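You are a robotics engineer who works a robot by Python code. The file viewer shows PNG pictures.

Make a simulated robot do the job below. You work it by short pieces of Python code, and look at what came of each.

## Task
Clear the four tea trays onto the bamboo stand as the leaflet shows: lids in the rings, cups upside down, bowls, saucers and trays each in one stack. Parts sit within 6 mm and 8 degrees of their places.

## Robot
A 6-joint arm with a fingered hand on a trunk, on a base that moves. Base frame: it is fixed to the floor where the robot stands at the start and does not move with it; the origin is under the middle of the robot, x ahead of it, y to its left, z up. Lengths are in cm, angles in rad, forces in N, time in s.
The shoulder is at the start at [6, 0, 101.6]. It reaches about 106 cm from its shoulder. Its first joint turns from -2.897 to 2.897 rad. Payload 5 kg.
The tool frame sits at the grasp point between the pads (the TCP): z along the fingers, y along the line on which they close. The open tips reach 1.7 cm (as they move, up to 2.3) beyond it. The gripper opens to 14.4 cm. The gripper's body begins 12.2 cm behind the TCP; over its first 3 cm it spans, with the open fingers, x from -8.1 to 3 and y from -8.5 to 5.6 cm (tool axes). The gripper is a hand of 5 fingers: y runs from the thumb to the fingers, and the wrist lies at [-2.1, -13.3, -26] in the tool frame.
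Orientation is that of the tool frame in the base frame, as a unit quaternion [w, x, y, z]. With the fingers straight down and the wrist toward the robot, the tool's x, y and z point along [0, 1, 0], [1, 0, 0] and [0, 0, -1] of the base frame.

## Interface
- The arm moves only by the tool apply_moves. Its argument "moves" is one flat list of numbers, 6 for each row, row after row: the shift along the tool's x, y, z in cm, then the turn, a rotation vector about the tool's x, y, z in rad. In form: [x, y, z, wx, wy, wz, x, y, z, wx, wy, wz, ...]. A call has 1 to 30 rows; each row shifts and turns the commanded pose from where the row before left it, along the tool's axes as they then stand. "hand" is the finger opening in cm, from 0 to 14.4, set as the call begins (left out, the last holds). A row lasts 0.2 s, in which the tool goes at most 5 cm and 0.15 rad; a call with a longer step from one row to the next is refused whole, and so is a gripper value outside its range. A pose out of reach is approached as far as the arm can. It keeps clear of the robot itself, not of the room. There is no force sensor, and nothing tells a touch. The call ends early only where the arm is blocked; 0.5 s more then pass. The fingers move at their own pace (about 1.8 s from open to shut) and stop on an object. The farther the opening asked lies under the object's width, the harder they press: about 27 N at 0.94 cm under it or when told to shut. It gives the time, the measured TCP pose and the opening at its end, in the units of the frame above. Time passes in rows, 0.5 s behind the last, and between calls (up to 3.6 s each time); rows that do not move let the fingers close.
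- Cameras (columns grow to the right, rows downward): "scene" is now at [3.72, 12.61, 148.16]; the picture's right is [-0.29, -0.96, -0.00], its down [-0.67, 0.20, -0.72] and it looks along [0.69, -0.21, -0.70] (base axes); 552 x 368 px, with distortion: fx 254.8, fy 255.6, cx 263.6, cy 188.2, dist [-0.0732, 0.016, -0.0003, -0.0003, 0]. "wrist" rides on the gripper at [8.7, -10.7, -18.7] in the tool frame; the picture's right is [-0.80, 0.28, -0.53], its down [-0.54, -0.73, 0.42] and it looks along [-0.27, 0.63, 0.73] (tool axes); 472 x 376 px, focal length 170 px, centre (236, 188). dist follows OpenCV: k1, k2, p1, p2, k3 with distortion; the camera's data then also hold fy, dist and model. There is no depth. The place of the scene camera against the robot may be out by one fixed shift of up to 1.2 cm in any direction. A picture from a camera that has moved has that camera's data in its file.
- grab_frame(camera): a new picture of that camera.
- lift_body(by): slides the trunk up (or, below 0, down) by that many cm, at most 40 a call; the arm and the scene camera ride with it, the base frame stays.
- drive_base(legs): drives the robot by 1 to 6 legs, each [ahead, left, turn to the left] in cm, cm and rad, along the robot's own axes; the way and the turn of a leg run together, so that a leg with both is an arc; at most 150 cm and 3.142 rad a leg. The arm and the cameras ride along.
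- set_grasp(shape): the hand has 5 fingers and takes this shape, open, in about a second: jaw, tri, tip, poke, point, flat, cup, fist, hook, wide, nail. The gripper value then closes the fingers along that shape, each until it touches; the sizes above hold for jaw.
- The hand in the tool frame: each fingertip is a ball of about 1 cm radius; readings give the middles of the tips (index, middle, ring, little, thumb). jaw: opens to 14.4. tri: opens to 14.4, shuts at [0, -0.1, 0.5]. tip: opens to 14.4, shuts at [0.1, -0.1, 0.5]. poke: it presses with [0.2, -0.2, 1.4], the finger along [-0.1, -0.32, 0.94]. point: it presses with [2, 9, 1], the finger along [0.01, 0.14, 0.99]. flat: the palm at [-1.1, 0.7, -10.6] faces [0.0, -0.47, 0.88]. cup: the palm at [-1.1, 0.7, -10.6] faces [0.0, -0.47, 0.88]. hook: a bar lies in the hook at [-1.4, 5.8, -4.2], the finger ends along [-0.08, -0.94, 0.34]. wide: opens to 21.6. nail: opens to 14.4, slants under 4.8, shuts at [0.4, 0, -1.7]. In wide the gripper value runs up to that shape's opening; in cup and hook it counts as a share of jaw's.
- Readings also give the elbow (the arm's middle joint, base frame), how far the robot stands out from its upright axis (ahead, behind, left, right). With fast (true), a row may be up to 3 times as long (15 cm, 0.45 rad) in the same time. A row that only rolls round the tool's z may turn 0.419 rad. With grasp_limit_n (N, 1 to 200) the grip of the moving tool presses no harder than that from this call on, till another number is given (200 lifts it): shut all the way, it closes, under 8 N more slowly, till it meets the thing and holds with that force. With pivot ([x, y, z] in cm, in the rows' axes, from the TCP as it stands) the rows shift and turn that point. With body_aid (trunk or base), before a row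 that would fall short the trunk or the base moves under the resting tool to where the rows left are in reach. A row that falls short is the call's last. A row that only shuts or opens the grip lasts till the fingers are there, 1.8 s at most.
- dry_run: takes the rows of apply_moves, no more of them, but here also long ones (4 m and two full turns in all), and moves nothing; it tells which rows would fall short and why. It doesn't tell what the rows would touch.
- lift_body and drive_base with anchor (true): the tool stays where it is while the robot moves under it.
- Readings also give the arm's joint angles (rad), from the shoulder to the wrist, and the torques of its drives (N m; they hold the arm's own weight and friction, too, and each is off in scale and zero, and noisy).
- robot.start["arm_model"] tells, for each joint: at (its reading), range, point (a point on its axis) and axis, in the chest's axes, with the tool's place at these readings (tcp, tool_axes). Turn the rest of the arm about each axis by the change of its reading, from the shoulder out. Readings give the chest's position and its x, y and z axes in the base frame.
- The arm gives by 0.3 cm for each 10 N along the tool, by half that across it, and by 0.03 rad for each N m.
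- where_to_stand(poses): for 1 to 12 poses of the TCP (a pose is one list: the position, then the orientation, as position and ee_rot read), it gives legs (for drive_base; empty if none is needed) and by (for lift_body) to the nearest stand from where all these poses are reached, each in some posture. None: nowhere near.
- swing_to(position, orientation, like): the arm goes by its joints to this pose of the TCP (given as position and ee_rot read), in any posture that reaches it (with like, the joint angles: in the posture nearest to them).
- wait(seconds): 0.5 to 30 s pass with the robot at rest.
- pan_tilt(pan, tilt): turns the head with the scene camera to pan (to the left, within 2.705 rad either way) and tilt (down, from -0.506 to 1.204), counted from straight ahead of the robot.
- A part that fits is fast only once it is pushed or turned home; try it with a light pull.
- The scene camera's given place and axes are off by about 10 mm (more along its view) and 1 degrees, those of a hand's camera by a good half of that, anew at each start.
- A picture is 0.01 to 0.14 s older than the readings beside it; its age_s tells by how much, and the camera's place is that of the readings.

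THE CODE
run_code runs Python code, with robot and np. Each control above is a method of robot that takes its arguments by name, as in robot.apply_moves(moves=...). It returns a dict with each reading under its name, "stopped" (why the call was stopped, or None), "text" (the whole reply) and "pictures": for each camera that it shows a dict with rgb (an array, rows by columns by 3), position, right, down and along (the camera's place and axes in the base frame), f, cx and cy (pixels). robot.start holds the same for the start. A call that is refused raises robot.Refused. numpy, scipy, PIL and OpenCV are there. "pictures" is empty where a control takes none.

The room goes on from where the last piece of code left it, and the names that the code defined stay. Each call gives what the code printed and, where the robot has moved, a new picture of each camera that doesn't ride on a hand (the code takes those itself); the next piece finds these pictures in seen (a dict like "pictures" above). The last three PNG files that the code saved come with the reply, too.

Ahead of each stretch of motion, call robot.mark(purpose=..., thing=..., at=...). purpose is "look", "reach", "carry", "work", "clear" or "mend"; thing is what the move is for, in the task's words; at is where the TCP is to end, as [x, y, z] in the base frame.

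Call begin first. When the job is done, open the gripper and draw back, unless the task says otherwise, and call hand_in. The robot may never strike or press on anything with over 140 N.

Request:
begin()

```text
The code runs in /workdir/runs/start0.
time: 0.0
position: [31.8, -32.58, 106.78]
ee_rot: [0.0, 0.707, 0.707, 0.0]
opening: 14.36
shape: jaw
fingertips: [[0.92, 8.1, 0.49], [-1.56, 8.15, 0.58], [-3.94, 8.34, 0.04], [-6.06, 8.01, -2.58], [0.01, -8.32, 0.33]]
joint angles: [1.225, -0.227, 0.0, 1.993, 0.241, 1.431, -1.82]
joint torques: [0.28, -12.51, -0.02, -16.79, 2.47, 0.56, -0.07]
elbow: [4.58, 3.78, 136.85]
trunk travel left (down, up): [-42.5, 16.5]
robot x, y, heading: [0.35, -0.03, -0.001]
stands out: [42.6, 31.9, 31.9, 41.5]
chest position: [-0.0, -0.04, 101.58]
chest axes: [[1.0, 0.0, 0.0], [0.0, 1.0, 0.0003], [0.0, -0.0003, 1.0]]
head pan, tilt: [-0.291, 0.77]
at 0 s; pictures: scene
```

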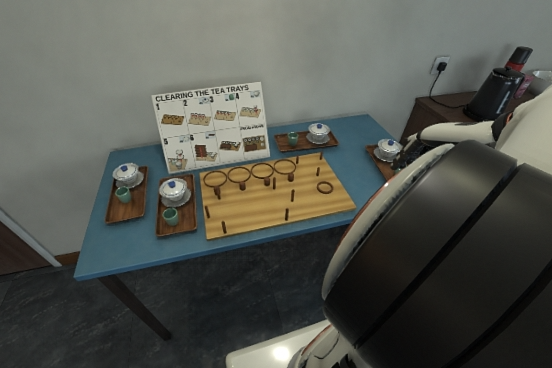

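```python
import numpy as np, cv2, json
from PIL import Image
for k,v in robot.start.items():
    if k not in('pictures',): print(k, v)
p=robot.start['pictures']
for c in p:
    print(c,{k:v for k,v in p[c].items() if k!='rgb'})
print([m for m in dir(robot) if not m.startswith('_')])
im=p['scene']['rgb']
Image.fromarray(im).resize((552*3,368*3),Image.LANCZOS).save('s0.png')
Image.fromarray(im[70:180,140:290]).resize((150*9,110*9),Image.BICUBIC).save('leaf.png')
r=robot.grab_frame(camera='wrist')
print(r['text'])
w=r['pictures']['wrist']
print({k:v for k,v in w.items() if k!='rgb'})
Image.fromarray(w['rgb']).resize((472*3,376*3),Image.LANCZOS).save('w0.png')
```

```text
stopped None
text time: 0.0
position: [31.8, -32.58, 106.78]
ee_rot: [0.0, 0.707, 0.707, 0.0]
opening: 14.36
shape: jaw
fingertips: [[0.92, 8.1, 0.49], [-1.56, 8.15, 0.58], [-3.94, 8.34, 0.04], [-6.06, 8.01, -2.58], [0.01, -8.32, 0.33]]
joint angles: [1.225, -0.227, 0.0, 1.993, 0.241, 1.431, -1.82]
joint torques: [0.28, -12.51, -0.02, -16.79, 2.47, 0.56, -0.07]
elbow: [4.58, 3.78, 136.85]
trunk travel left (down, up): [-42.5, 16.5]
robot x, y, heading: [0.35, -0.03, -0.001]
stands out: [42.6, 31.9, 31.9, 41.5]
chest position: [-0.0, -0.04, 101.58]
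chest axes: [[1.0, 0.0, 0.0], [0.0, 1.0, 0.0003], [0.0, -0.0003, 1.0]]
head pan, tilt: [-0.291, 0.77]
time 0.0
position [31.8, -32.58, 106.78]
ee_rot [0.0, 0.707, 0.707, 0.0]
opening 14.36
shape jaw
fingertips [[0.92, 8.1, 0.49], [-1.56, 8.15, 0.58], [-3.94, 8.34, 0.04], [-6.06, 8.01, -2.58], [0.01, -8.32, 0.33]]
joint angles [1.225, -0.227, 0.0, 1.993, 0.241, 1.431, -1.82]
joint torques [0.28, -12.51, -0.02, -16.79, 2.47, 0.56, -0.07]
elbow [4.58, 3.78, 136.85]
trunk travel left (down, up) [-42.5, 16.5]
robot x, y, heading [0.35, -0.03, -0.001]
stands out [42.6, 31.9, 31.9, 41.5]
chest position [-0.0, -0.04, 101.58]
chest axes [[1.0, 0.0, 0.0], [0.0, 1.0, 0.0003], [0.0, -0.0003, 1.0]]
head pan, tilt [-0.291, 0.77]
arm_model {'at': [1.22522, -0.22637, 0.0, 1.99247, 0.24068, 1.43047, -1.82108], 'range': [[-2.86234, 2.86234], [-1.46608, 2.05949], [0.0, 0.0], [0.03491, 2.56563], [-2.86234, 2.86234], [-2.86234, 2.86234], [-3.00197, 3.00197]], 'point': [[6.0, 0.02, -17.14], [6.0, 0.03, 0.02], [5.19, 2.27, 10.36], [4.6, 3.92, 35.37], [9.22, -8.91, 36.67], [18.49, -34.66, 31.26], [22.7, -34.66, 25.67]], 'axis': [[0.0, -0.0003, -1.0], [0.9409, 0.3387, -0.0001], [0.0, 0.0, 0.0], [0.9409, 0.3387, -0.0001], [0.3322, -0.9231, -0.1938], [0.971, -0.2145, 0.1055], [0.6018, -0.0002, -0.7986]], 'slides': [False, False, False, False, False, False, False], 'tcp': [31.82, -32.54, 5.24], 'tool_axes': [[0.0001, 1.0, -0.0002], [1.0, -0.0001, 0.0], [0.0, -0.0002, -1.0]]}
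scene {'position': array([  3.72,  12.61, 148.16]), 'right': array([-2.880e-01, -9.576e-01, -3.000e-04]), 'down': array([-0.6666,  0.2007, -0.7179]), 'along': array([ 0.6876, -0.2066, -0.6961]), 'f': 254.8, 'cx': 263.6, 'cy': 188.2, 'fy': 255.6, 'dist': array([-0.0732,  0.016 , -0.0003, -0.0003,  0.    ]), 'model': 'radial', 'age_s': 0.033}
wrist {'position': array([ 21.16, -23.96, 125.55]), 'right': array([ 0.2839, -0.7966,  0.5337]), 'down': array([-0.7262, -0.5421, -0.4228]), 'along': array([ 0.6261, -0.2675, -0.7324]), 'f': 170.5, 'cx': 236.0, 'cy': 188.0, 'age_s': 0.039}
['Refused', 'start']
taken
{'position': array([ 21.16, -23.96, 125.55]), 'right': array([ 0.2839, -0.7966,  0.5337]), 'down': array([-0.7262, -0.5421, -0.4228]), 'along': array([ 0.6261, -0.2675, -0.7324]), 'f': 170.5, 'cx': 236.0, 'cy': 188.0, 'age_s': 0.039}
at 0 s; pictures: s0.png, leaf.png, w0.png
```

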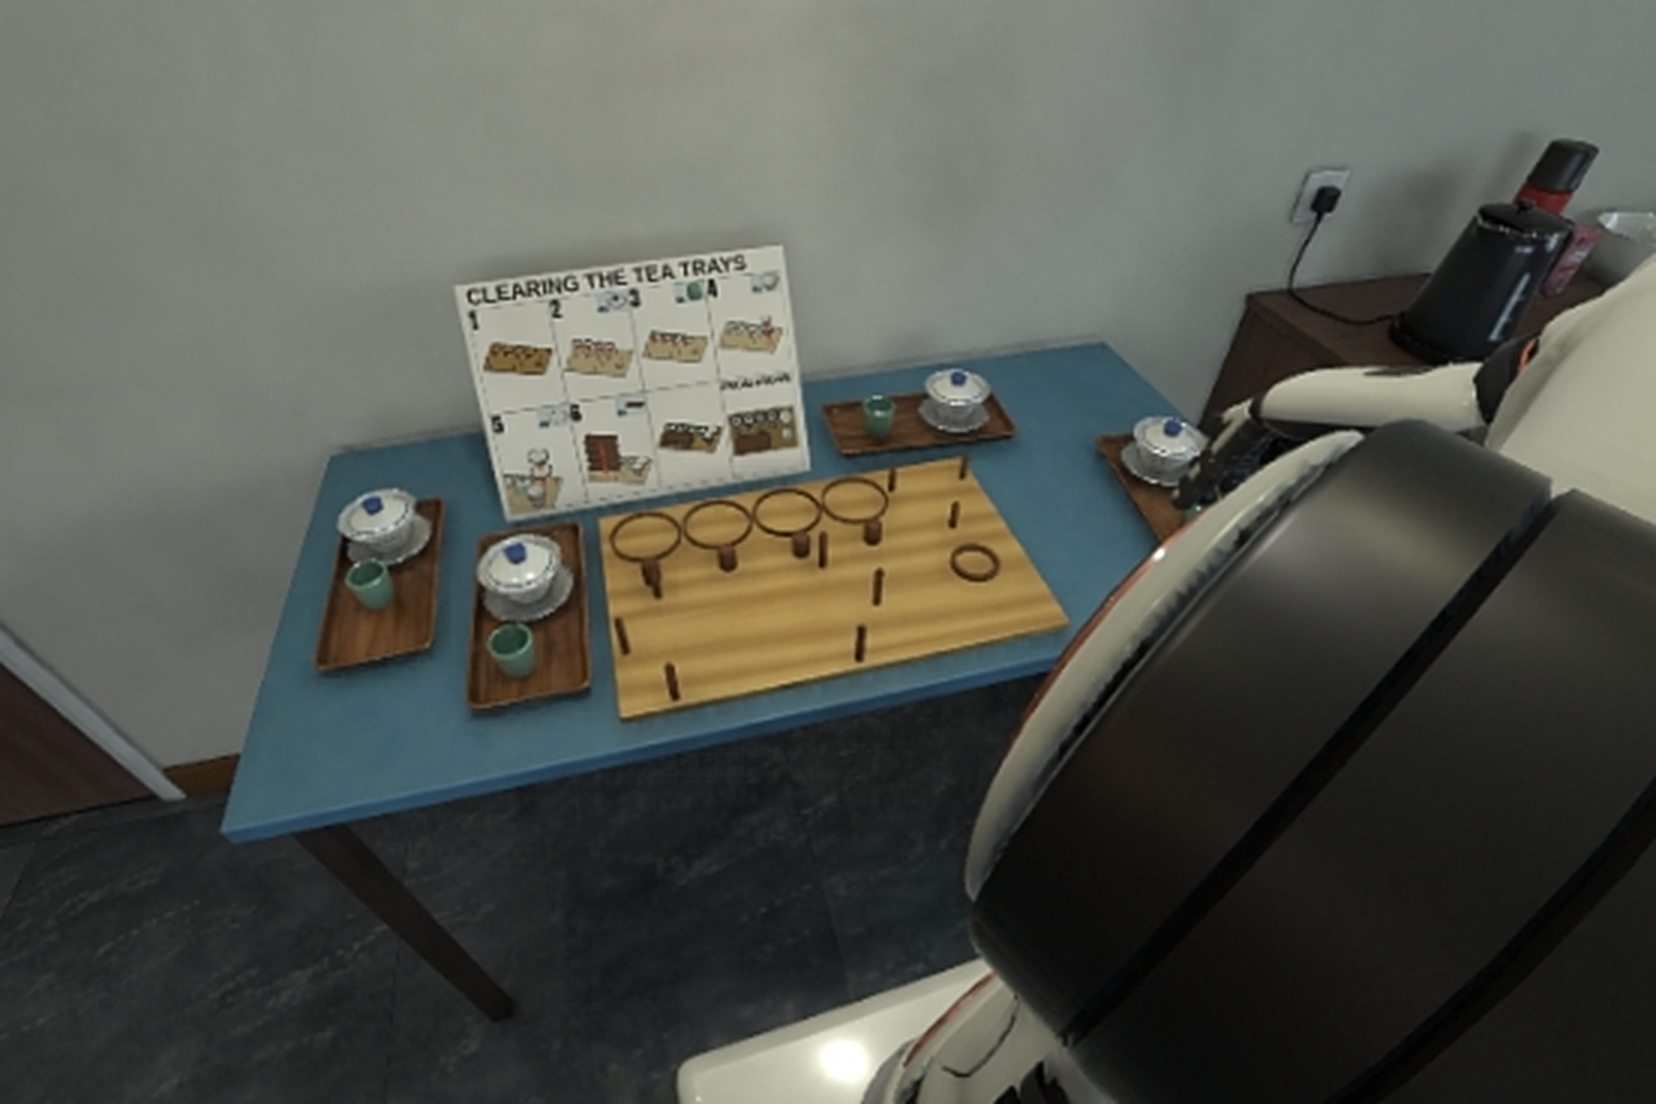

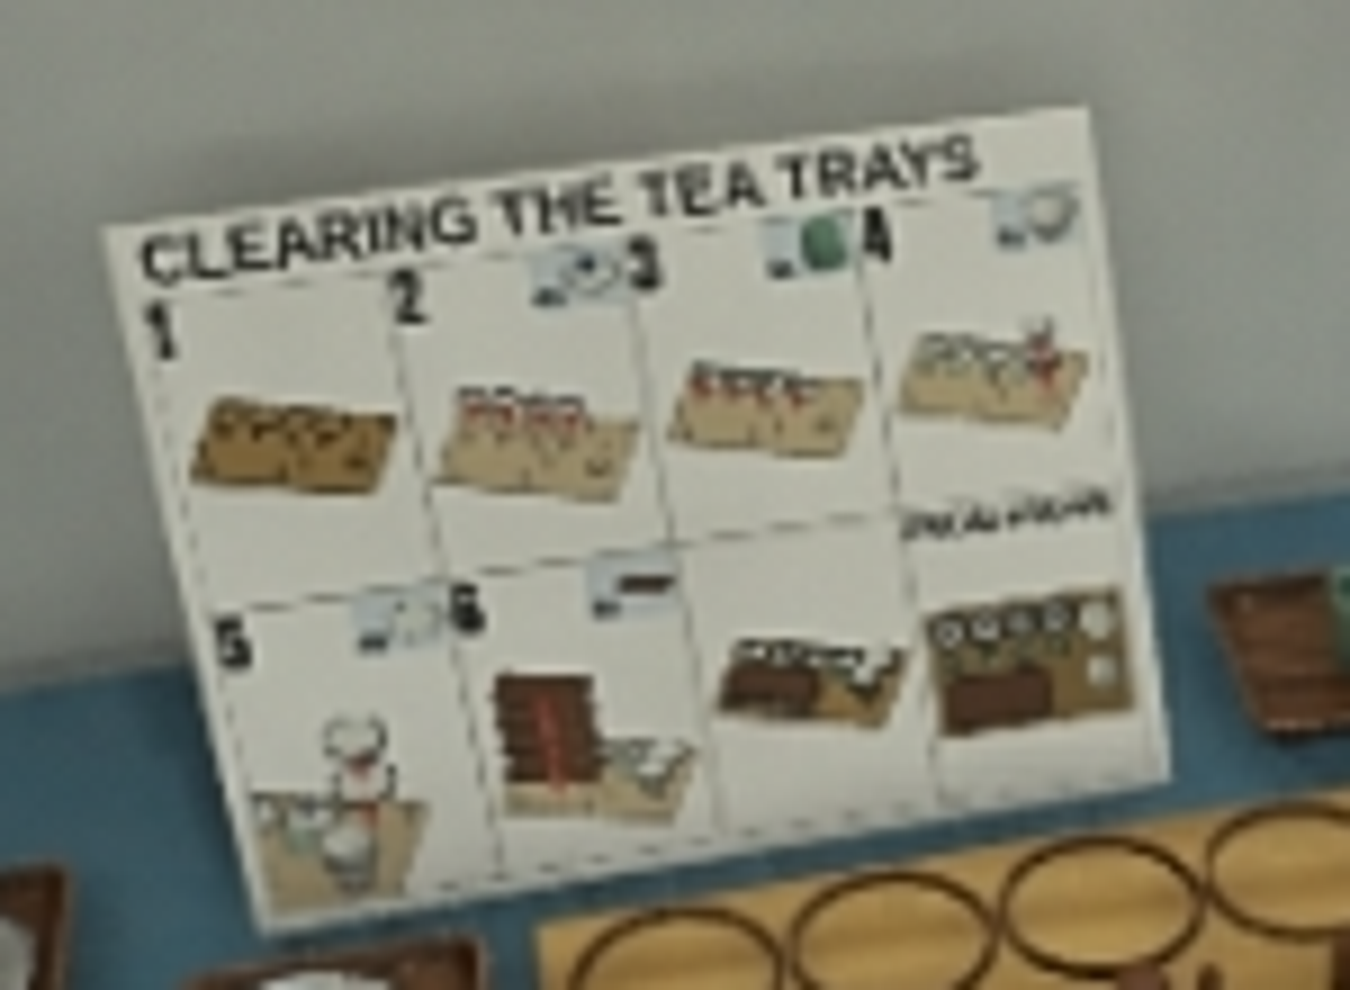

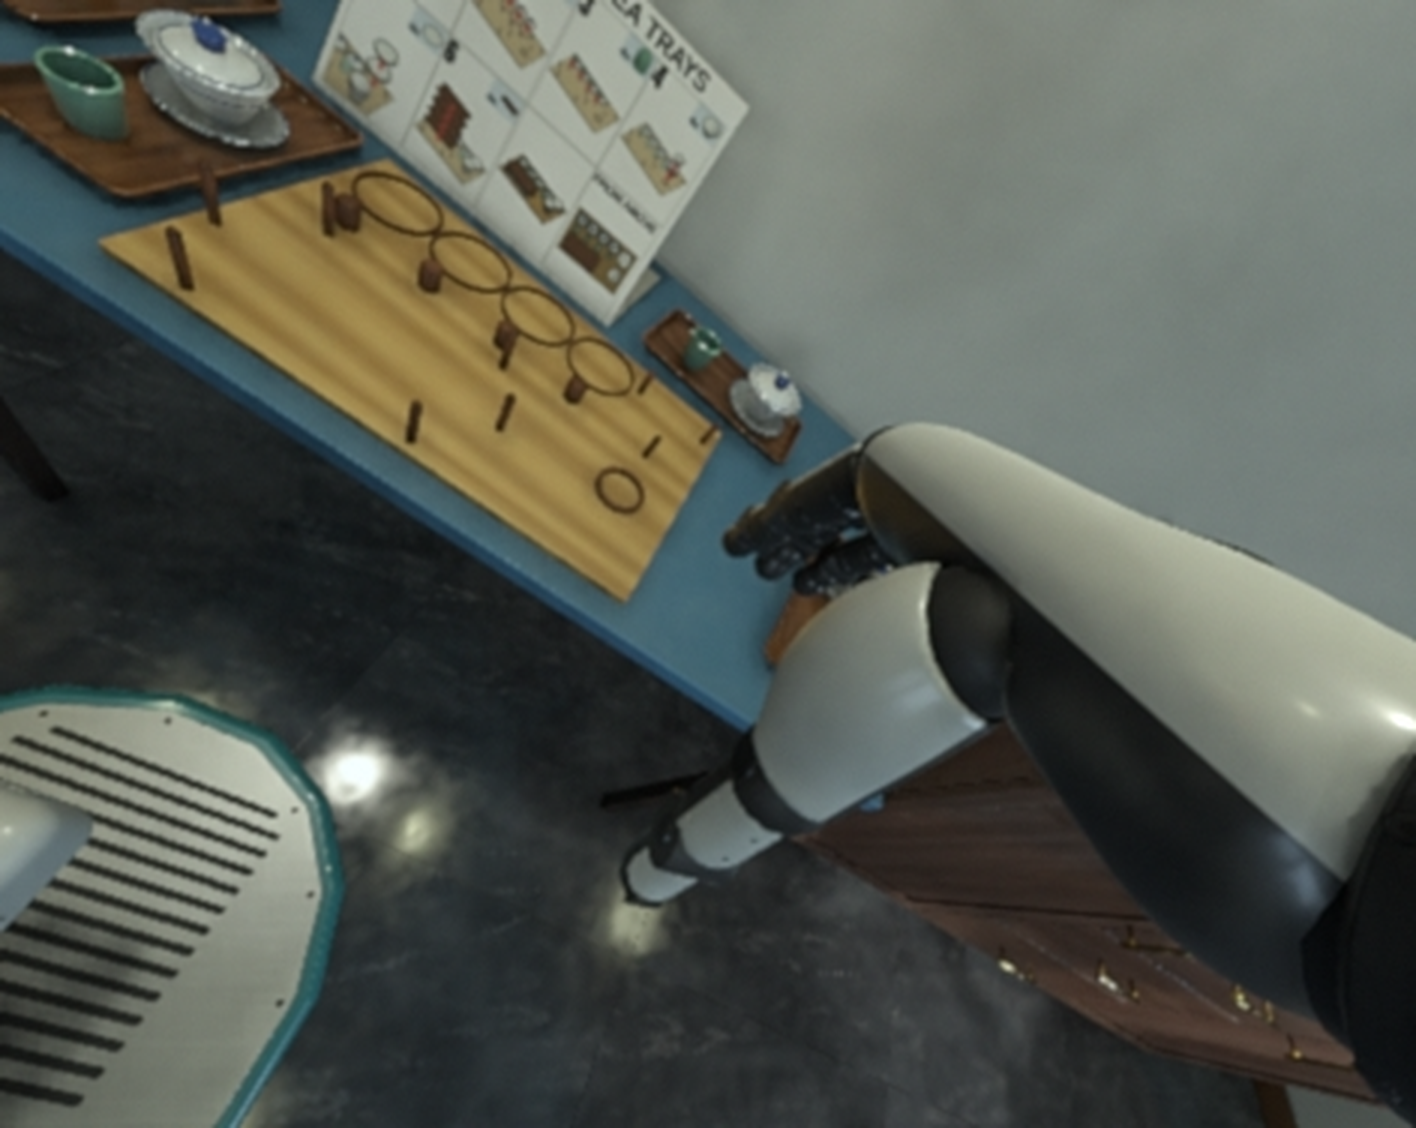

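```python
from scipy.spatial.transform import Rotation as Rot
from scipy.optimize import least_squares
np.set_printoptions(precision=2,suppress=True,linewidth=160)
def camK(c):
    K=np.array([[c['f'],0,c['cx']],[0,c.get('fy',c['f']),c['cy']],[0,0,1.]])
    D=np.array(c.get('dist',np.zeros(5)),float)
    return K,D
def camR(c):
    R=np.stack([c['right'],c['down'],c['along']],1).astype(float)
    u,s,vt=np.linalg.svd(R); return u@vt
def ray(c,uv):
    K,D=camK(c)
    uv=np.array(uv,float).reshape(-1,1,2)
    n=cv2.undistortPointsIter(uv,K,D,None,None,(3,50,1e-9)).reshape(-1,2) if hasattr(cv2,'undistortPointsIter') else cv2.undistortPoints(uv,K,D).reshape(-1,2)
    d=np.c_[n,np.ones(len(n))]@camR(c).T
    return d/np.linalg.norm(d,axis=1,keepdims=True)
def onz(c,uv,z):
    d=ray(c,uv); o=np.array(c['position'])
    P=o+d*((z-o[2])/d[:,2])[:,None]
    return P[0] if np.ndim(uv)==1 else P
def proj(c,P):
    K,D=camK(c)
    P=np.array(P,float); one=P.ndim==1
    Q=(P.reshape(-1,3)-c['position'])@camR(c)
    x=Q[:,0]/Q[:,2]; y=Q[:,1]/Q[:,2]; r2=x*x+y*y
    k=1+D[0]*r2+D[1]*r2**2+D[4]*r2**3
    xd=x*k+2*D[2]*x*y+D[3]*(r2+2*x*x); yd=y*k+D[2]*(r2+2*y*y)+2*D[3]*x*y
    uv=np.c_[K[0,0]*xd+K[0,2],K[1,1]*yd+K[1,2]]
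    return uv[0] if one else uv
def tri(obs):
    A=np.zeros((3,3));b=np.zeros(3)
    for c,uv in obs:
        d=ray(c,uv)[0]; M=np.eye(3)-np.outer(d,d); A+=M; b+=M@c['position']
    P=np.linalg.solve(A,b)
    return P,[round(float(np.linalg.norm(proj(c,P)-uv)),2) for c,uv in obs]
S0=robot.start['pictures']['scene']; W0=w
def z3(u,v): return np.array([(u+.5)/3-.5,(v+.5)/3-.5])
pts={'standFL':((621,717),(100,243)),'standFR':((1069,622),(625,600)),'standBR':((968,456),(721,433)),'standBL':((598,518),(389,159)),
'ring':((975,562),(619,490)),'leafBR':((809,469),(609,324)),'leafTR':((781,245),(749,107)),'leafBL':((506,520),(313,79)),
'knob2':((515,552),(208,33)),'knob3':((958,378),(783,381)),'cup2':((510,638),(79,67)),'cup3':((879,406),(704,341)),
'r1':((645,536),(398,202)),'r2':((717,524),(470,262)),'r3':((787,511),(538,315)),'r4':((854,500),(600,365))}
for k,(a,b) in pts.items():
    print(k,*tri([(S0,z3(*a)),(W0,z3(*b))]))
def crop(c,box,s,name,pts=None):
    x0,y0,x1,y1=box
    im=cv2.resize(c['rgb'][y0:y1,x0:x1],None,fx=s,fy=s,interpolation=cv2.INTER_CUBIC)
    Image.fromarray(im).save(name)
crop(W0,(90,0,260,120),8,'a.png')
crop(S0,(95,150,215,245),11,'b.png')
crop(S0,(190,110,410,245),7,'c.png')
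```

```text
standFL [51.14 16.34 82.65] [2.63, 3.47]
standFR [ 46.62 -31.96  86.32] [2.65, 3.1]
standBR [ 75.91 -33.79  86.56] [3.63, 3.84]
standBL [82.64 15.19 82.89] [2.47, 2.81]
ring [ 58.37 -26.51  85.56] [3.18, 3.56]
leafBR [ 84.67 -14.25  82.61] [2.83, 2.98]
leafTR [101.32 -14.87 107.54] [3.45, 4.15]
leafBL [86.54 26.99 82.32] [2.4, 2.8]
knob2 [71.6  24.6  89.37] [2.65, 3.43]
knob3 [ 89.47 -38.02  90.09] [3.37, 3.51]
cup2 [61.46 26.14 86.61] [2.58, 3.44]
cup3 [ 88.93 -25.87  87.62] [3.86, 4.06]
r1 [76.43  9.85 83.64] [2.68, 3.07]
r2 [75.73  0.76 83.76] [2.95, 3.31]
r3 [75.01 -8.27 84.23] [3.03, 3.34]
r4 [ 74.19 -17.06  84.57] [3.08, 3.34]
at 0 s; pictures: a.png, b.png, c.png
```

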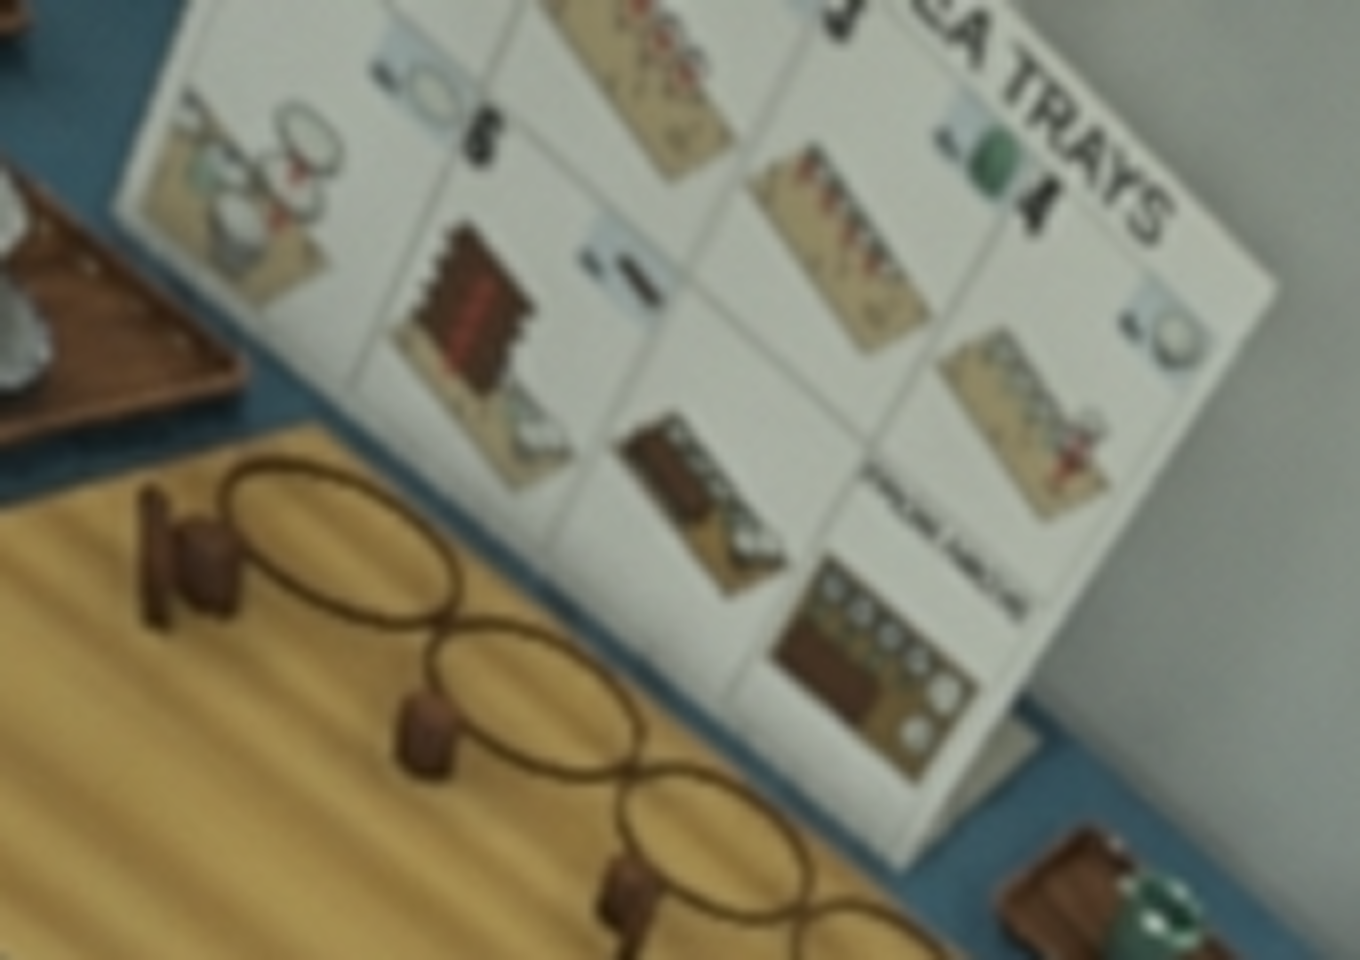

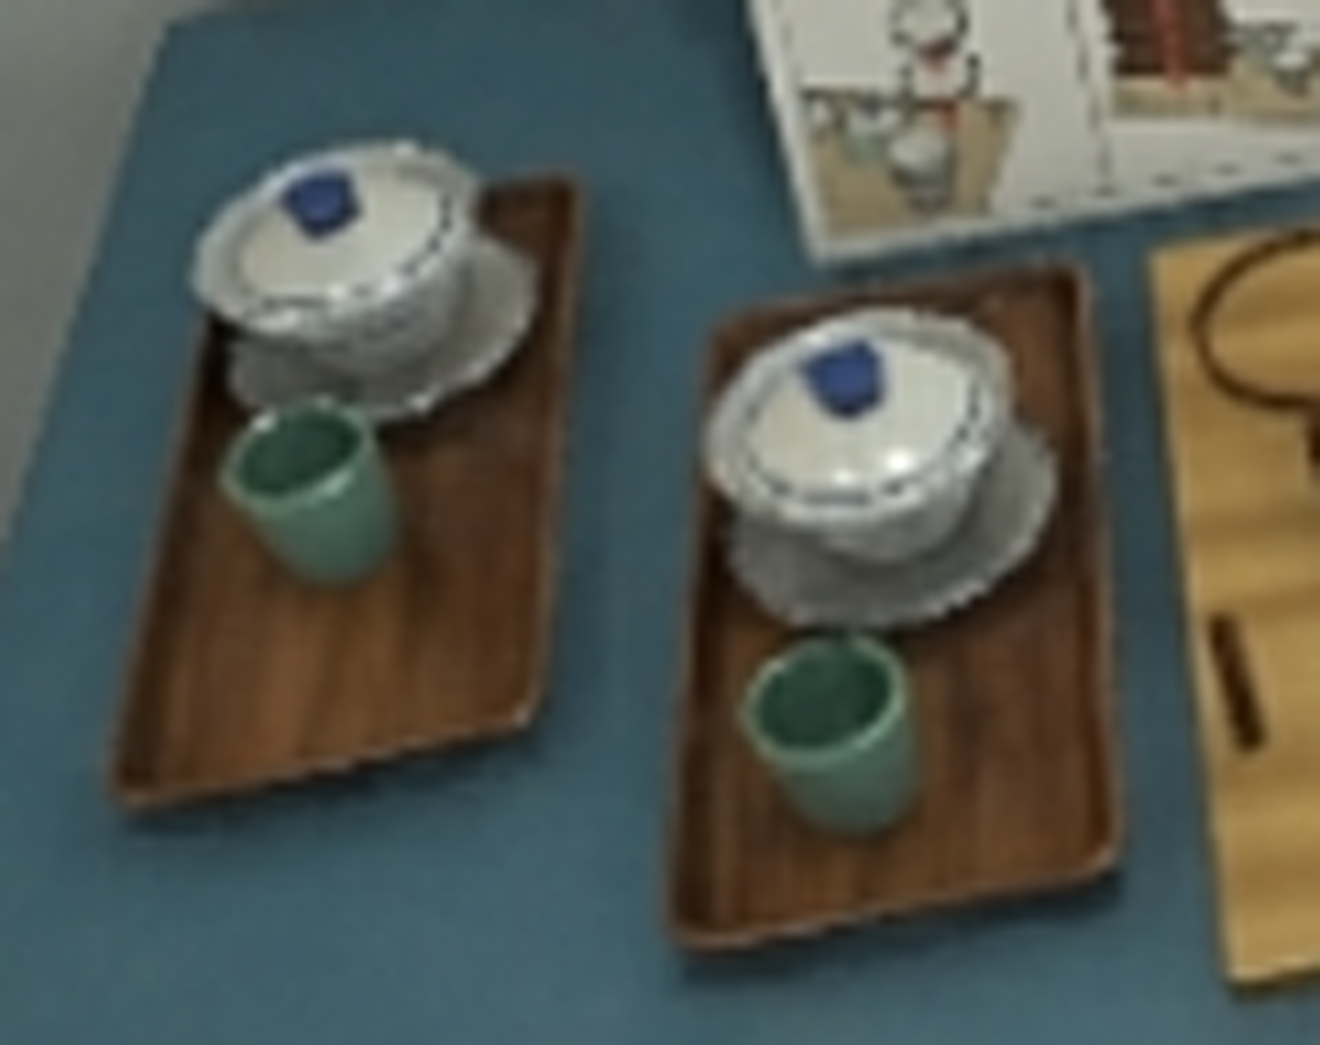

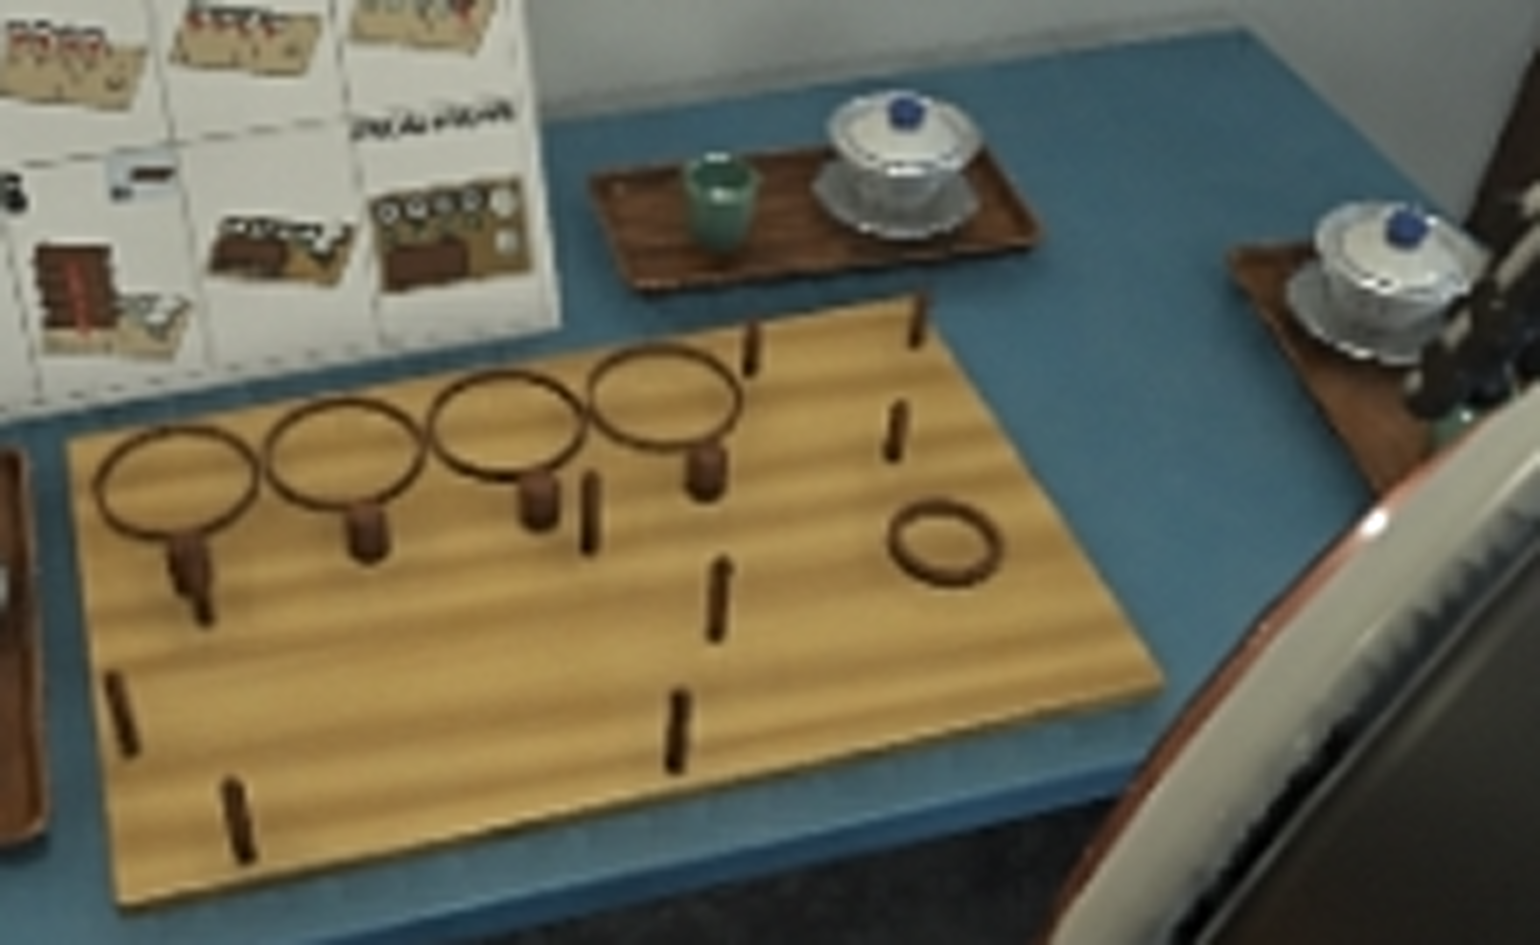

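```python
AM=robot.start['arm_model']
q0=np.array(AM['at']); RNG=np.array(AM['range']); PT=np.array(AM['point']); AX=np.array(AM['axis'])
TCP0=np.array(AM['tcp']); R0=np.array(AM['tool_axes']).T
u_,s_,v_=np.linalg.svd(R0); R0=u_@v_
JJ=[0,1,3,4,5,6]
def rodr(a,t):
    a=a/np.linalg.norm(a); K=np.array([[0,-a[2],a[1]],[a[2],0,-a[0]],[-a[1],a[0],0]])
    return np.eye(3)+np.sin(t)*K+(1-np.cos(t))*K@K
def fk(q,full=False):
    R=np.eye(3); t=np.zeros(3); ps=[];as_=[]
    for j in JJ:
        ps.append(R@PT[j]+t); as_.append(R@AX[j])
        Rj=rodr(AX[j],q[j]-q0[j]); tj=PT[j]-Rj@PT[j]
        t=R@tj+t; R=R@Rj
    p=R@TCP0+t; Rt=R@R0
    return (p,Rt,np.array(ps),np.array(as_)) if full else (p,Rt)
def ik(p,R,qi,chest=(0,0,101.58),head=0.,it=60):
    Rc=rodr(np.array([0,0,1.]),head)
    p=Rc.T@(np.array(p)-np.array(chest)); R=Rc.T@R
    q=np.array(qi,float)
    for i in range(it):
        pp,RR,ps,as_=fk(q,True)
        e=np.r_[(p-pp)/30,Rot.from_matrix(R@RR.T).as_rotvec()]
        if np.linalg.norm(e)<1e-5: break
        J=np.r_[np.cross(as_,pp-ps).T/30,as_.T]
        dq=J.T@np.linalg.solve(J@J.T+1e-4*np.eye(6),e)
        dq*=min(1,0.4/np.abs(dq).max())
        q[JJ]+=dq; q=np.clip(q,RNG[:,0],RNG[:,1])
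    return q,np.linalg.norm(e)*30
def Rz(a): return rodr(np.array([0,0,1.]),a)
def Ry(a): return rodr(np.array([0,1.,0]),a)
def Rx(a): return rodr(np.array([1.,0,0]),a)
RD=np.array([[0,1,0],[1,0,0],[0,0,-1.]]).T
d2r=np.pi/180
def ori(yaw,ty=0,tx=0): return Rz(yaw*d2r)@RD@Ry(ty*d2r)@Rx(tx*d2r)
print(fk(q0))
for z in (78,80,82):
  print('z',z)
  for k,uv in {'tabFL':(222,832),'tabBL':(332,458),'tabBR':(1103,343),'tabF2':(1050,655),'sFL':(621,717),'sFR':(1069,622),'sBR':(968,456),'sBL':(598,518)}.items(): print(' ',k,onz(S0,z3(*uv),z))
print('plate',onz(S0,z3(680,1070),84),onz(S0,z3(985,962),84))
print('leg foot',onz(S0,z3(505,1020),0), onz(W0,z3(60,495),0), onz(W0,z3(602,800),0))
print('base edge',onz(W0,z3(340,880),25),onz(W0,z3(180,700),25),onz(W0,z3(340,880),15),onz(W0,z3(180,700),15))
for k,uv in {'k1':(372,505),'k2':(515,552),'k3':(958,378),'k4':(1172,427)}.items(): print(k,onz(S0,z3(*uv),89))
```

```text
(array([ 31.82, -32.54,   5.24]), array([[ 0.,  1., -0.],
       [ 1., -0., -0.],
       [-0.,  0., -1.]]))
z 78
  tabFL [52.8  57.61 78.  ]
  tabBL [117.56  54.77  78.  ]
  tabBR [114.62 -83.48  78.  ]
  tabF2 [ 49.63 -33.18  78.  ]
  sFL [55.57 16.68 78.  ]
  sFR [ 53.56 -38.17  78.  ]
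  sBR [ 88.5 -41.5  78. ]
  sBL [90.17 15.29 78.  ]
z 80
  tabFL [51.4  56.32 80.  ]
  tabBL [114.31  53.57  80.  ]
  tabBR [111.45 -80.74  80.  ]
  tabF2 [ 48.32 -31.88  80.  ]
  sFL [54.09 16.56 80.  ]
  sFR [ 52.14 -36.72  80.  ]
  sBR [ 86.08 -39.96  80.  ]
  sBL [87.7  15.21 80.  ]
z 82
  tabFL [50.   55.04 82.  ]
  tabBL [111.07  52.36  82.  ]
  tabBR [108.29 -78.    82.  ]
  tabF2 [ 47.01 -30.57  82.  ]
  sFL [52.61 16.45 82.  ]
  sFR [ 50.72 -35.27  82.  ]
  sBR [ 83.66 -38.42  82.  ]
  sBL [85.24 15.13 82.  ]
plate [18.78 16.64 84.  ] [19.21 -8.15 84.  ]
leg foot [54.59 50.22  0.  ] [55.09 51.96  0.  ] [ 49.34 -66.27   0.  ]
base edge [ 19.27 -25.91  25.  ] [31.3   5.81 25.  ] [ 19.08 -26.1   15.  ] [32.31  8.77 15.  ]
k1 [87.44 41.78 89.  ]
k2 [73.4  24.72 89.  ]
k3 [ 93.6  -40.48  89.  ]
k4 [ 73.41 -63.96  89.  ]
at 0 s; pictures: none, as the robot has not moved
```

```python
def seed(p,chest):
    a=np.arctan2(p[1]-chest[1],p[0]-chest[0]-6)
    return np.array([-a,0.5,0,1.4,0,0.8,-1.57])
def test(T,chest):
    for k,(p,R) in T.items():
        best=None
        for j5 in (0,1,-1):
            s=seed(p,chest); s[4]=j5; s[6]=-1.57-j5
            q,e=ik(p,R,s,chest)
            if best is None or e<best[1]-1e-3: best=(q,e)
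        q,e=best
        _,_,ps,_=fk(q,True)
        print(f'{k:8s}',q,round(e,2),'elbow',ps[2]+chest)
T={'lid1':((87,42,89),ori(35)),'lid2':((73,25,89),ori(30)),'lid3':((93,-40,89),ori(-25)),'lid4':((73,-64,89),ori(-45)),
'ring1':((78,10,84),ori(15)),'ring4':((77,-19,84),ori(0)),'tray1':((79,41,82),ori(85)),'tray2':((68,25,82),ori(85)),'tray3':((95,-35,82),ori(0)),'tray4':((66,-62,82),ori(-90)),
'trayS':((59,3,83),ori(0)),'bowlS':((61,-29,88),ori(-20)),'sauS':((77,-32,83),ori(-20)),
'cupA':((75,41,84),ori(45,40)),'cupB':((75,41,84),ori(45,-50)),'cupC':((60,0,84),ori(0,40)),'cupD':((60,0,84),ori(0,-50))}
for ch in [(16,-8,101.6),(16,-8,92)]:
    print(ch); test(T,np.array(ch))
```

```text
(16, -8, 101.6)
lid1     [-0.63  0.81  0.    1.06 -0.21  0.73 -0.15] 0.0 elbow [ 44.75   8.73 123.29]
lid2     [-0.54  0.22  0.    1.96 -0.13  0.36 -0.04] 0.0 elbow [ 31.81  -2.04 135.31]
lid3     [ 0.45  0.67  0.    1.29 -0.14  0.62 -0.19] 0.0 elbow [ 44.55 -18.98 126.86]
lid4     [ 0.88  0.61  0.    1.38 -0.04  0.59 -0.32] 0.0 elbow [ 37.1  -26.09 128.27]
ring1    [-0.28  0.25  0.    2.06 -0.11  0.21  0.01] 0.0 elbow [ 34.09  -4.51 134.91]
ring4    [ 0.31  0.21  0.    2.12  0.7   0.3  -1.08] 0.0 elbow [ 32.71 -11.35 135.39]
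tray1    [-0.55  0.85  0.    1.16  0.44  0.99 -1.6 ] 0.0 elbow [ 46.89   7.28 121.97]
tray2    [-0.39  0.41  0.    1.89  0.69  0.86 -1.99] 0.0 elbow [ 38.34  -1.18 132.5 ]
tray3    [ 0.45  0.8   0.    1.24  0.35  0.65 -0.99] 0.0 elbow [ 47.31 -20.34 123.37]
tray4    [ 0.77  0.59  0.    1.61 -1.01  0.73  1.21] 0.0 elbow [ 38.4  -23.9  128.89]
trayS    [-0.36 -0.27  0.    2.57 -1.1   0.29  1.23] 7.6 elbow [ 16.68  -9.96 136.76]
bowlS    [ 0.62 -0.18  0.    2.44  0.5   0.35 -0.87] 0.0 elbow [ 20.02  -6.55 137.13]
sauS     [ 0.47  0.3   0.    2.02  0.35  0.22 -0.56] 0.0 elbow [ 34.74 -14.52 134.2 ]
cupA     [-0.44  0.77  0.    1.45  0.97  0.96 -1.21] 0.0 elbow [ 46.84   3.7  124.27]
cupB     [-1.05  0.73  0.    1.52 -1.67  1.    0.68] 0.0 elbow [ 35.3   15.05 125.27]
cupC     [ 0.4  -0.    0.    2.57  1.36  0.92 -1.79] 5.79 elbow [ 25.45  -9.42 137.01]
cupD     [-0.82  0.22  0.    2.37 -1.61  1.34  1.05] 0.0 elbow [ 29.82   0.45 135.3 ]
(16, -8, 92)
lid1     [-0.63  0.77  0.    0.89 -0.28  0.98 -0.23] 0.0 elbow [ 44.08   8.23 114.74]
lid2     [-0.54  0.11  0.    1.84 -0.18  0.63 -0.13] 0.0 elbow [ 28.7   -3.92 126.74]
lid3     [ 0.45  0.61  0.    1.14 -0.21  0.86 -0.25] 0.0 elbow [ 43.14 -18.29 118.73]
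lid4     [ 0.88  0.55  0.    1.25 -0.13  0.82 -0.35] 0.0 elbow [ 35.91 -24.66 120.21]
ring1    [-0.28  0.11  0.    1.97 -0.14  0.48 -0.09] 0.0 elbow [ 29.46  -5.84 126.75]
ring4    [ 0.31  0.06  0.    2.03  0.28  0.53 -0.76] 0.0 elbow [ 27.89  -9.83 127.07]
tray1    [-0.55  0.77  0.    1.07  0.3   1.16 -1.51] 0.0 elbow [ 45.3    6.3  114.82]
tray2    [-0.39  0.27  0.    1.82  0.49  1.03 -1.82] 0.0 elbow [ 34.29  -2.86 125.03]
tray3    [ 0.45  0.71  0.    1.16  0.19  0.84 -0.91] 0.0 elbow [ 45.4  -19.4  116.28]
tray4    [ 0.77  0.47  0.    1.53 -0.9   0.9   0.97] 0.0 elbow [ 36.02 -21.59 121.76]
trayS    [-0.36 -0.47  0.    2.54 -0.6   0.58  0.55] 0.0 elbow [ 10.21 -12.37 125.31]
bowlS    [ 0.62 -0.32  0.    2.3   0.15  0.64 -0.65] 0.0 elbow [ 15.92  -3.6  126.81]
sauS     [ 0.47  0.16  0.    1.94  0.07  0.47 -0.4 ] 0.0 elbow [ 30.48 -12.33 126.31]
cupA     [-0.44  0.64  0.    1.41  0.81  1.04 -1.03] 0.0 elbow [ 43.98   2.36 118.03]
cupB     [-1.05  0.6   0.    1.48 -1.54  1.05  0.44] 0.0 elbow [ 33.59  12.08 119.04]
cupC     [ 0.4  -0.29  0.    2.57  1.01  0.97 -1.33] 1.76 elbow [ 16.08  -5.47 127.03]
cupD     [-0.82 -0.01  0.    2.33 -1.56  1.47  0.73] 0.0 elbow [ 24.4   -5.38 127.43]
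at 0 s; pictures: none, as the robot has not moved
```

```python
for ch in [(10,-8,94),(12,-8,90)]:
    print(ch); test(T,np.array(ch))
# joint refinement of the two start views with priors
obs={k:(z3(*a),z3(*b)) for k,(a,b) in pts.items()}
def pert(c,x):
    R=camR(c)@Rot.from_rotvec(x[3:]).as_matrix()
    d=dict(c); d['position']=np.array(c['position'])+camR(c)@x[:3]; d['right'],d['down'],d['along']=R.T
    return d
keys=list(obs); flat=['standFL','standFR','standBR','standBL']
P0=np.array([tri([(S0,obs[k][0]),(W0,obs[k][1])])[0] for k in keys])
def res(x):
    s=pert(S0,x[:6]); w_=pert(W0,x[6:12]); P=x[13:].reshape(-1,3)
    r=[(proj(s,P)-np.array([obs[k][0] for k in keys])).ravel()/.5,(proj(w_,P)-np.array([obs[k][1] for k in keys])).ravel()/.5]
    r.append(x[:3]/1.0); r.append(x[3:6]/(0.8*d2r)); r.append(x[6:9]/.4); r.append(x[9:12]/(.5*d2r))
    r.append([(P[keys.index(k),2]-x[12])/.1 for k in flat])
    r.append([(P[keys.index(k),2]-x[12]-.4)/.2 for k in ['r1','r2','r3','r4','ring']])
    return np.concatenate(r)
sol=least_squares(res,np.r_[np.zeros(12),83,P0.ravel()])
print(sol.cost,sol.x[:3],sol.x[3:6]/d2r,sol.x[6:9],sol.x[9:12]/d2r,sol.x[12])
cov=np.linalg.inv(sol.jac.T@sol.jac); print('sd z',np.sqrt(cov[12,12]))
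for k,P in zip(keys,sol.x[13:].reshape(-1,3)): print(k,P)
S0c=pert(S0,sol.x[:6])
for k,uv in {'k1':(372,505),'k2':(515,552),'k3':(958,378),'k4':(1172,427)}.items(): print(k,onz(S0c,z3(*uv),sol.x[13:].reshape(-1,3)[keys.index('knob2'),2]))
```

```text
(10, -8, 94)
lid1     [-0.58  1.08  0.    0.39 -0.31  1.2  -0.36] 0.0 elbow [ 43.56  10.28 107.19]
lid2     [-0.48  0.27  0.    1.69 -0.11  0.62 -0.23] 0.0 elbow [ 27.64  -1.84 127.09]
lid3     [ 0.42  0.83  0.    0.83 -0.27  0.97 -0.23] 0.0 elbow [ 42.33 -19.62 114.93]
lid4     [ 0.81  0.69  0.    1.07 -0.21  0.86 -0.26] 0.0 elbow [ 33.69 -26.44 118.77]
ring1    [-0.25  0.28  0.    1.81 -0.1   0.47 -0.16] 0.0 elbow [ 29.21  -4.65 126.9 ]
ring4    [ 0.27  0.24  0.    1.87  0.26  0.51 -0.7 ] 0.0 elbow [ 27.69 -11.19 127.48]
tray1    [-0.51  1.01  0.    0.7   0.22  1.31 -1.52] 0.0 elbow [ 43.95   7.55 109.64]
tray2    [-0.35  0.44  0.    1.63  0.47  1.07 -1.85] 0.0 elbow [ 33.46  -1.54 124.36]
tray3    [ 0.42  0.94  0.    0.82  0.09  0.95 -0.83] 0.0 elbow [ 44.17 -20.48 111.82]
tray4    [ 0.7   0.62  0.    1.36 -0.93  0.97  0.99] 0.0 elbow [ 33.99 -23.26 120.65]
trayS    [-0.29 -0.25  0.    2.43 -0.6   0.44  0.58] 0.0 elbow [ 11.27  -9.38 129.27]
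bowlS    [ 0.53 -0.15  0.    2.2   0.11  0.53 -0.5 ] 0.0 elbow [ 14.77  -7.25 129.58]
sauS     [ 0.42  0.32  0.    1.78 -0.    0.46 -0.28] 0.0 elbow [ 29.63 -14.1  126.32]
cupA     [-0.4   0.83  0.    1.15  0.73  1.12 -0.99] 0.0 elbow [ 42.41   3.25 115.07]
cupB     [-0.97  0.71  0.    1.35 -1.52  0.98  0.41] 0.0 elbow [ 30.81  13.45 118.27]
cupC     [ 0.33 -0.07  0.    2.46  1.15  0.89 -1.4 ] 0.0 elbow [ 17.2   -8.37 129.59]
cupD     [-0.71  0.14  0.    2.22 -1.59  1.37  0.77] 0.0 elbow [ 22.59  -2.26 128.52]
(12, -8, 90)
lid1     [-0.6   0.98  0.    0.48 -0.33  1.22 -0.35] 0.0 elbow [ 44.03   9.84 106.5 ]
lid2     [-0.5   0.19  0.    1.69 -0.16  0.71 -0.22] 0.0 elbow [ 27.27  -2.87 124.  ]
lid3     [ 0.43  0.75  0.    0.87 -0.28  1.02 -0.26] 0.0 elbow [ 42.57 -19.19 113.19]
lid4     [ 0.83  0.63  0.    1.06 -0.21  0.93 -0.31] 0.0 elbow [ 34.25 -25.7  116.25]
ring1    [-0.26  0.19  0.    1.82 -0.13  0.56 -0.15] 0.0 elbow [ 28.18  -5.31 124.02]
ring4    [ 0.28  0.14  0.    1.88  0.19  0.6  -0.68] 0.0 elbow [ 26.59 -10.44 124.47]
tray1    [-0.52  0.9   0.    0.78  0.21  1.32 -1.5 ] 0.0 elbow [ 44.21   7.05 108.83]
tray2    [-0.37  0.35  0.    1.66  0.42  1.12 -1.8 ] 0.0 elbow [ 32.73  -2.33 121.92]
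tray3    [ 0.43  0.84  0.    0.89  0.08  0.98 -0.85] 0.0 elbow [ 44.29 -20.01 110.77]
tray4    [ 0.73  0.54  0.    1.38 -0.9   1.01  0.91] 0.0 elbow [ 34.05 -22.2  118.42]
trayS    [-0.31 -0.37  0.    2.42 -0.54  0.58  0.45] 0.0 elbow [  9.26 -10.76 124.41]
bowlS    [ 0.56 -0.24  0.    2.18  0.06  0.67 -0.53] 0.0 elbow [ 14.08  -5.53 125.31]
sauS     [ 0.44  0.23  0.    1.79 -0.02  0.55 -0.32] 0.0 elbow [ 28.83 -13.05 123.54]
cupA     [-0.41  0.73  0.    1.21  0.71  1.13 -0.95] 0.0 elbow [ 42.24   2.67 113.8 ]
cupB     [-0.99  0.63  0.    1.37 -1.49  1.03  0.34] 0.0 elbow [ 31.2   12.22 116.19]
cupC     [ 0.35 -0.22  0.    2.47  1.    0.95 -1.25] 0.0 elbow [ 14.42  -6.67 125.41]
cupD     [-0.75  0.03  0.    2.23 -1.57  1.44  0.65] 0.0 elbow [ 21.54  -4.69 125.28]
9.025164917147102 [ 0.16  0.93 -0.02] [-0.87 -1.17  0.72] [ 0.09 -0.12 -0.01] [-0.27 -0.1   0.19] 79.70838920164005
sd z 1.4041584702975007
standFL [52.36 18.63 79.7 ]
standFR [ 49.74 -33.3   79.7 ]
standBR [ 82.25 -35.42  79.75]
standBL [85.49 17.37 79.68]
ring [ 61.73 -26.87  80.1 ]
leafBR [ 88.62 -13.5   78.18]
leafTR [103.39 -14.38 105.56]
leafBL [89.93 29.94 78.94]
knob2 [73.76 27.06 86.8 ]
knob3 [ 93.6  -38.81  85.87]
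cup2 [63.14 28.73 84.  ]
cup3 [ 93.23 -25.95  83.27]
r1 [79.29 11.92 80.14]
r2 [78.62  2.34 80.09]
r3 [78.25 -7.15 80.13]
r4 [ 77.69 -16.51  80.11]
k1 [88.5  44.77 86.8 ]
k2 [73.74 27.06 86.8 ]
k3 [ 91.94 -37.86  86.8 ]
k4 [ 71.54 -60.67  86.8 ]
at 0 s; pictures: none, as the robot has not moved
```

```python
import pickle
def q2R(q): return Rot.from_quat([q[1],q[2],q[3],q[0]]).as_matrix()
def R2q(R):
    q=Rot.from_matrix(R).as_quat(); return [float(q[3]),float(q[0]),float(q[1]),float(q[2])]
ST={'last':robot.start}
V={'S0':dict(S0,rd=robot.start),'W0':dict(W0,rd=robot.start)}
def note_r(r,show=True):
    ST['last']=r
    if show: print('t',r['time'],'p',r['position'],'q',r['ee_rot'],'open',r['opening'],'J',r['joint angles'],'chest',r['chest position'],'stopped',r['stopped'])
    return r
def snap(name,cam):
    c=robot.grab_frame(camera=cam)['pictures'][cam]
    c=dict(c); c['rd']={k:v for k,v in ST['last'].items() if k not in('pictures','text')}
    V[name]=c; return c
def big(name,fn=None,s=3):
    im=V[name]['rgb']; Image.fromarray(im).resize((im.shape[1]*s,im.shape[0]*s),Image.BICUBIC).save(fn or name+'.png')
robot.mark(purpose='reach',thing='lid on the right tray',at=[72,-61,88])
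r=note_r(robot.drive_base(legs=[[13,-5,0]]))
print(r['text']); print(r['pictures'].keys())
snap('S1','scene'); snap('W1','wrist')
r=note_r(robot.lift_body(by=-10))
r=note_r(robot.set_grasp(shape='tri'))
print(r['text'])
snap('S2','scene'); snap('W2','wrist')
big('S2'); big('W2')
```

```text
t 1.6 p [44.26, -37.6, 106.73] q [0.0, 0.707, 0.708, 0.0] open 14.37 J [1.225, -0.227, 0.0, 1.993, 0.241, 1.431, -1.82] chest [12.48, -5.04, 101.62] stopped None
time: 1.6
position: [44.26, -37.6, 106.73]
ee_rot: [0.0, 0.707, 0.708, 0.0]
opening: 14.37
shape: jaw
fingertips: [[0.92, 8.1, 0.49], [-1.56, 8.15, 0.58], [-3.94, 8.34, 0.04], [-6.06, 8.01, -2.58], [0.01, -8.32, 0.33]]
joint angles: [1.225, -0.227, 0.0, 1.993, 0.241, 1.431, -1.82]
joint torques: [0.1, -12.74, 0.11, -16.83, 2.46, 0.54, -0.08]
elbow: [17.24, -1.02, 136.93]
trunk travel left (down, up): [-42.5, 16.5]
robot x, y, heading: [12.45, -5.02, 0.002]
stands out: [42.6, 31.9, 31.9, 41.5]
chest position: [12.48, -5.04, 101.62]
chest axes: [[1.0, 0.0013, -0.0001], [-0.0013, 1.0, 0.0003], [0.0001, -0.0003, 1.0]]
head pan, tilt: [-0.291, 0.77]
dict_keys([])
t 3.4 p [44.38, -37.54, 96.83] q [0.0, 0.707, 0.707, 0.0] open 14.37 J [1.225, -0.225, 0.0, 1.991, 0.241, 1.431, -1.82] chest [12.48, -5.01, 91.66] stopped None
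t 4.3 p [44.37, -37.54, 96.8] q [0.0, 0.707, 0.707, 0.0] open 14.22 J [1.225, -0.227, 0.0, 1.993, 0.241, 1.429, -1.819] chest [12.48, -5.01, 91.66] stopped None
time: 4.3
position: [44.37, -37.54, 96.8]
ee_rot: [0.0, 0.707, 0.707, 0.0]
opening: 14.22
shape: tri
fingertips: [[1.25, 8.03, 0.5], [-1.32, 8.17, 0.63], [-3.56, -0.89, -7.2], [-5.2, -1.32, -7.97], [0.01, -8.32, 0.33]]
joint angles: [1.225, -0.227, 0.0, 1.993, 0.241, 1.429, -1.819]
joint torques: [0.0, -12.44, -0.16, -16.6, 2.46, 0.5, -0.14]
elbow: [16.94, -1.32, 127.11]
trunk travel left (down, up): [-32.5, 26.5]
robot x, y, heading: [12.45, -5.02, 0.002]
stands out: [42.6, 31.9, 31.9, 41.5]
chest position: [12.48, -5.01, 91.66]
chest axes: [[1.0, 0.0013, 0.0], [-0.0013, 1.0, 0.0003], [0.0, -0.0003, 1.0]]
head pan, tilt: [-0.291, 0.77]
at 4 s; pictures: scene, S2.png, W2.png
```

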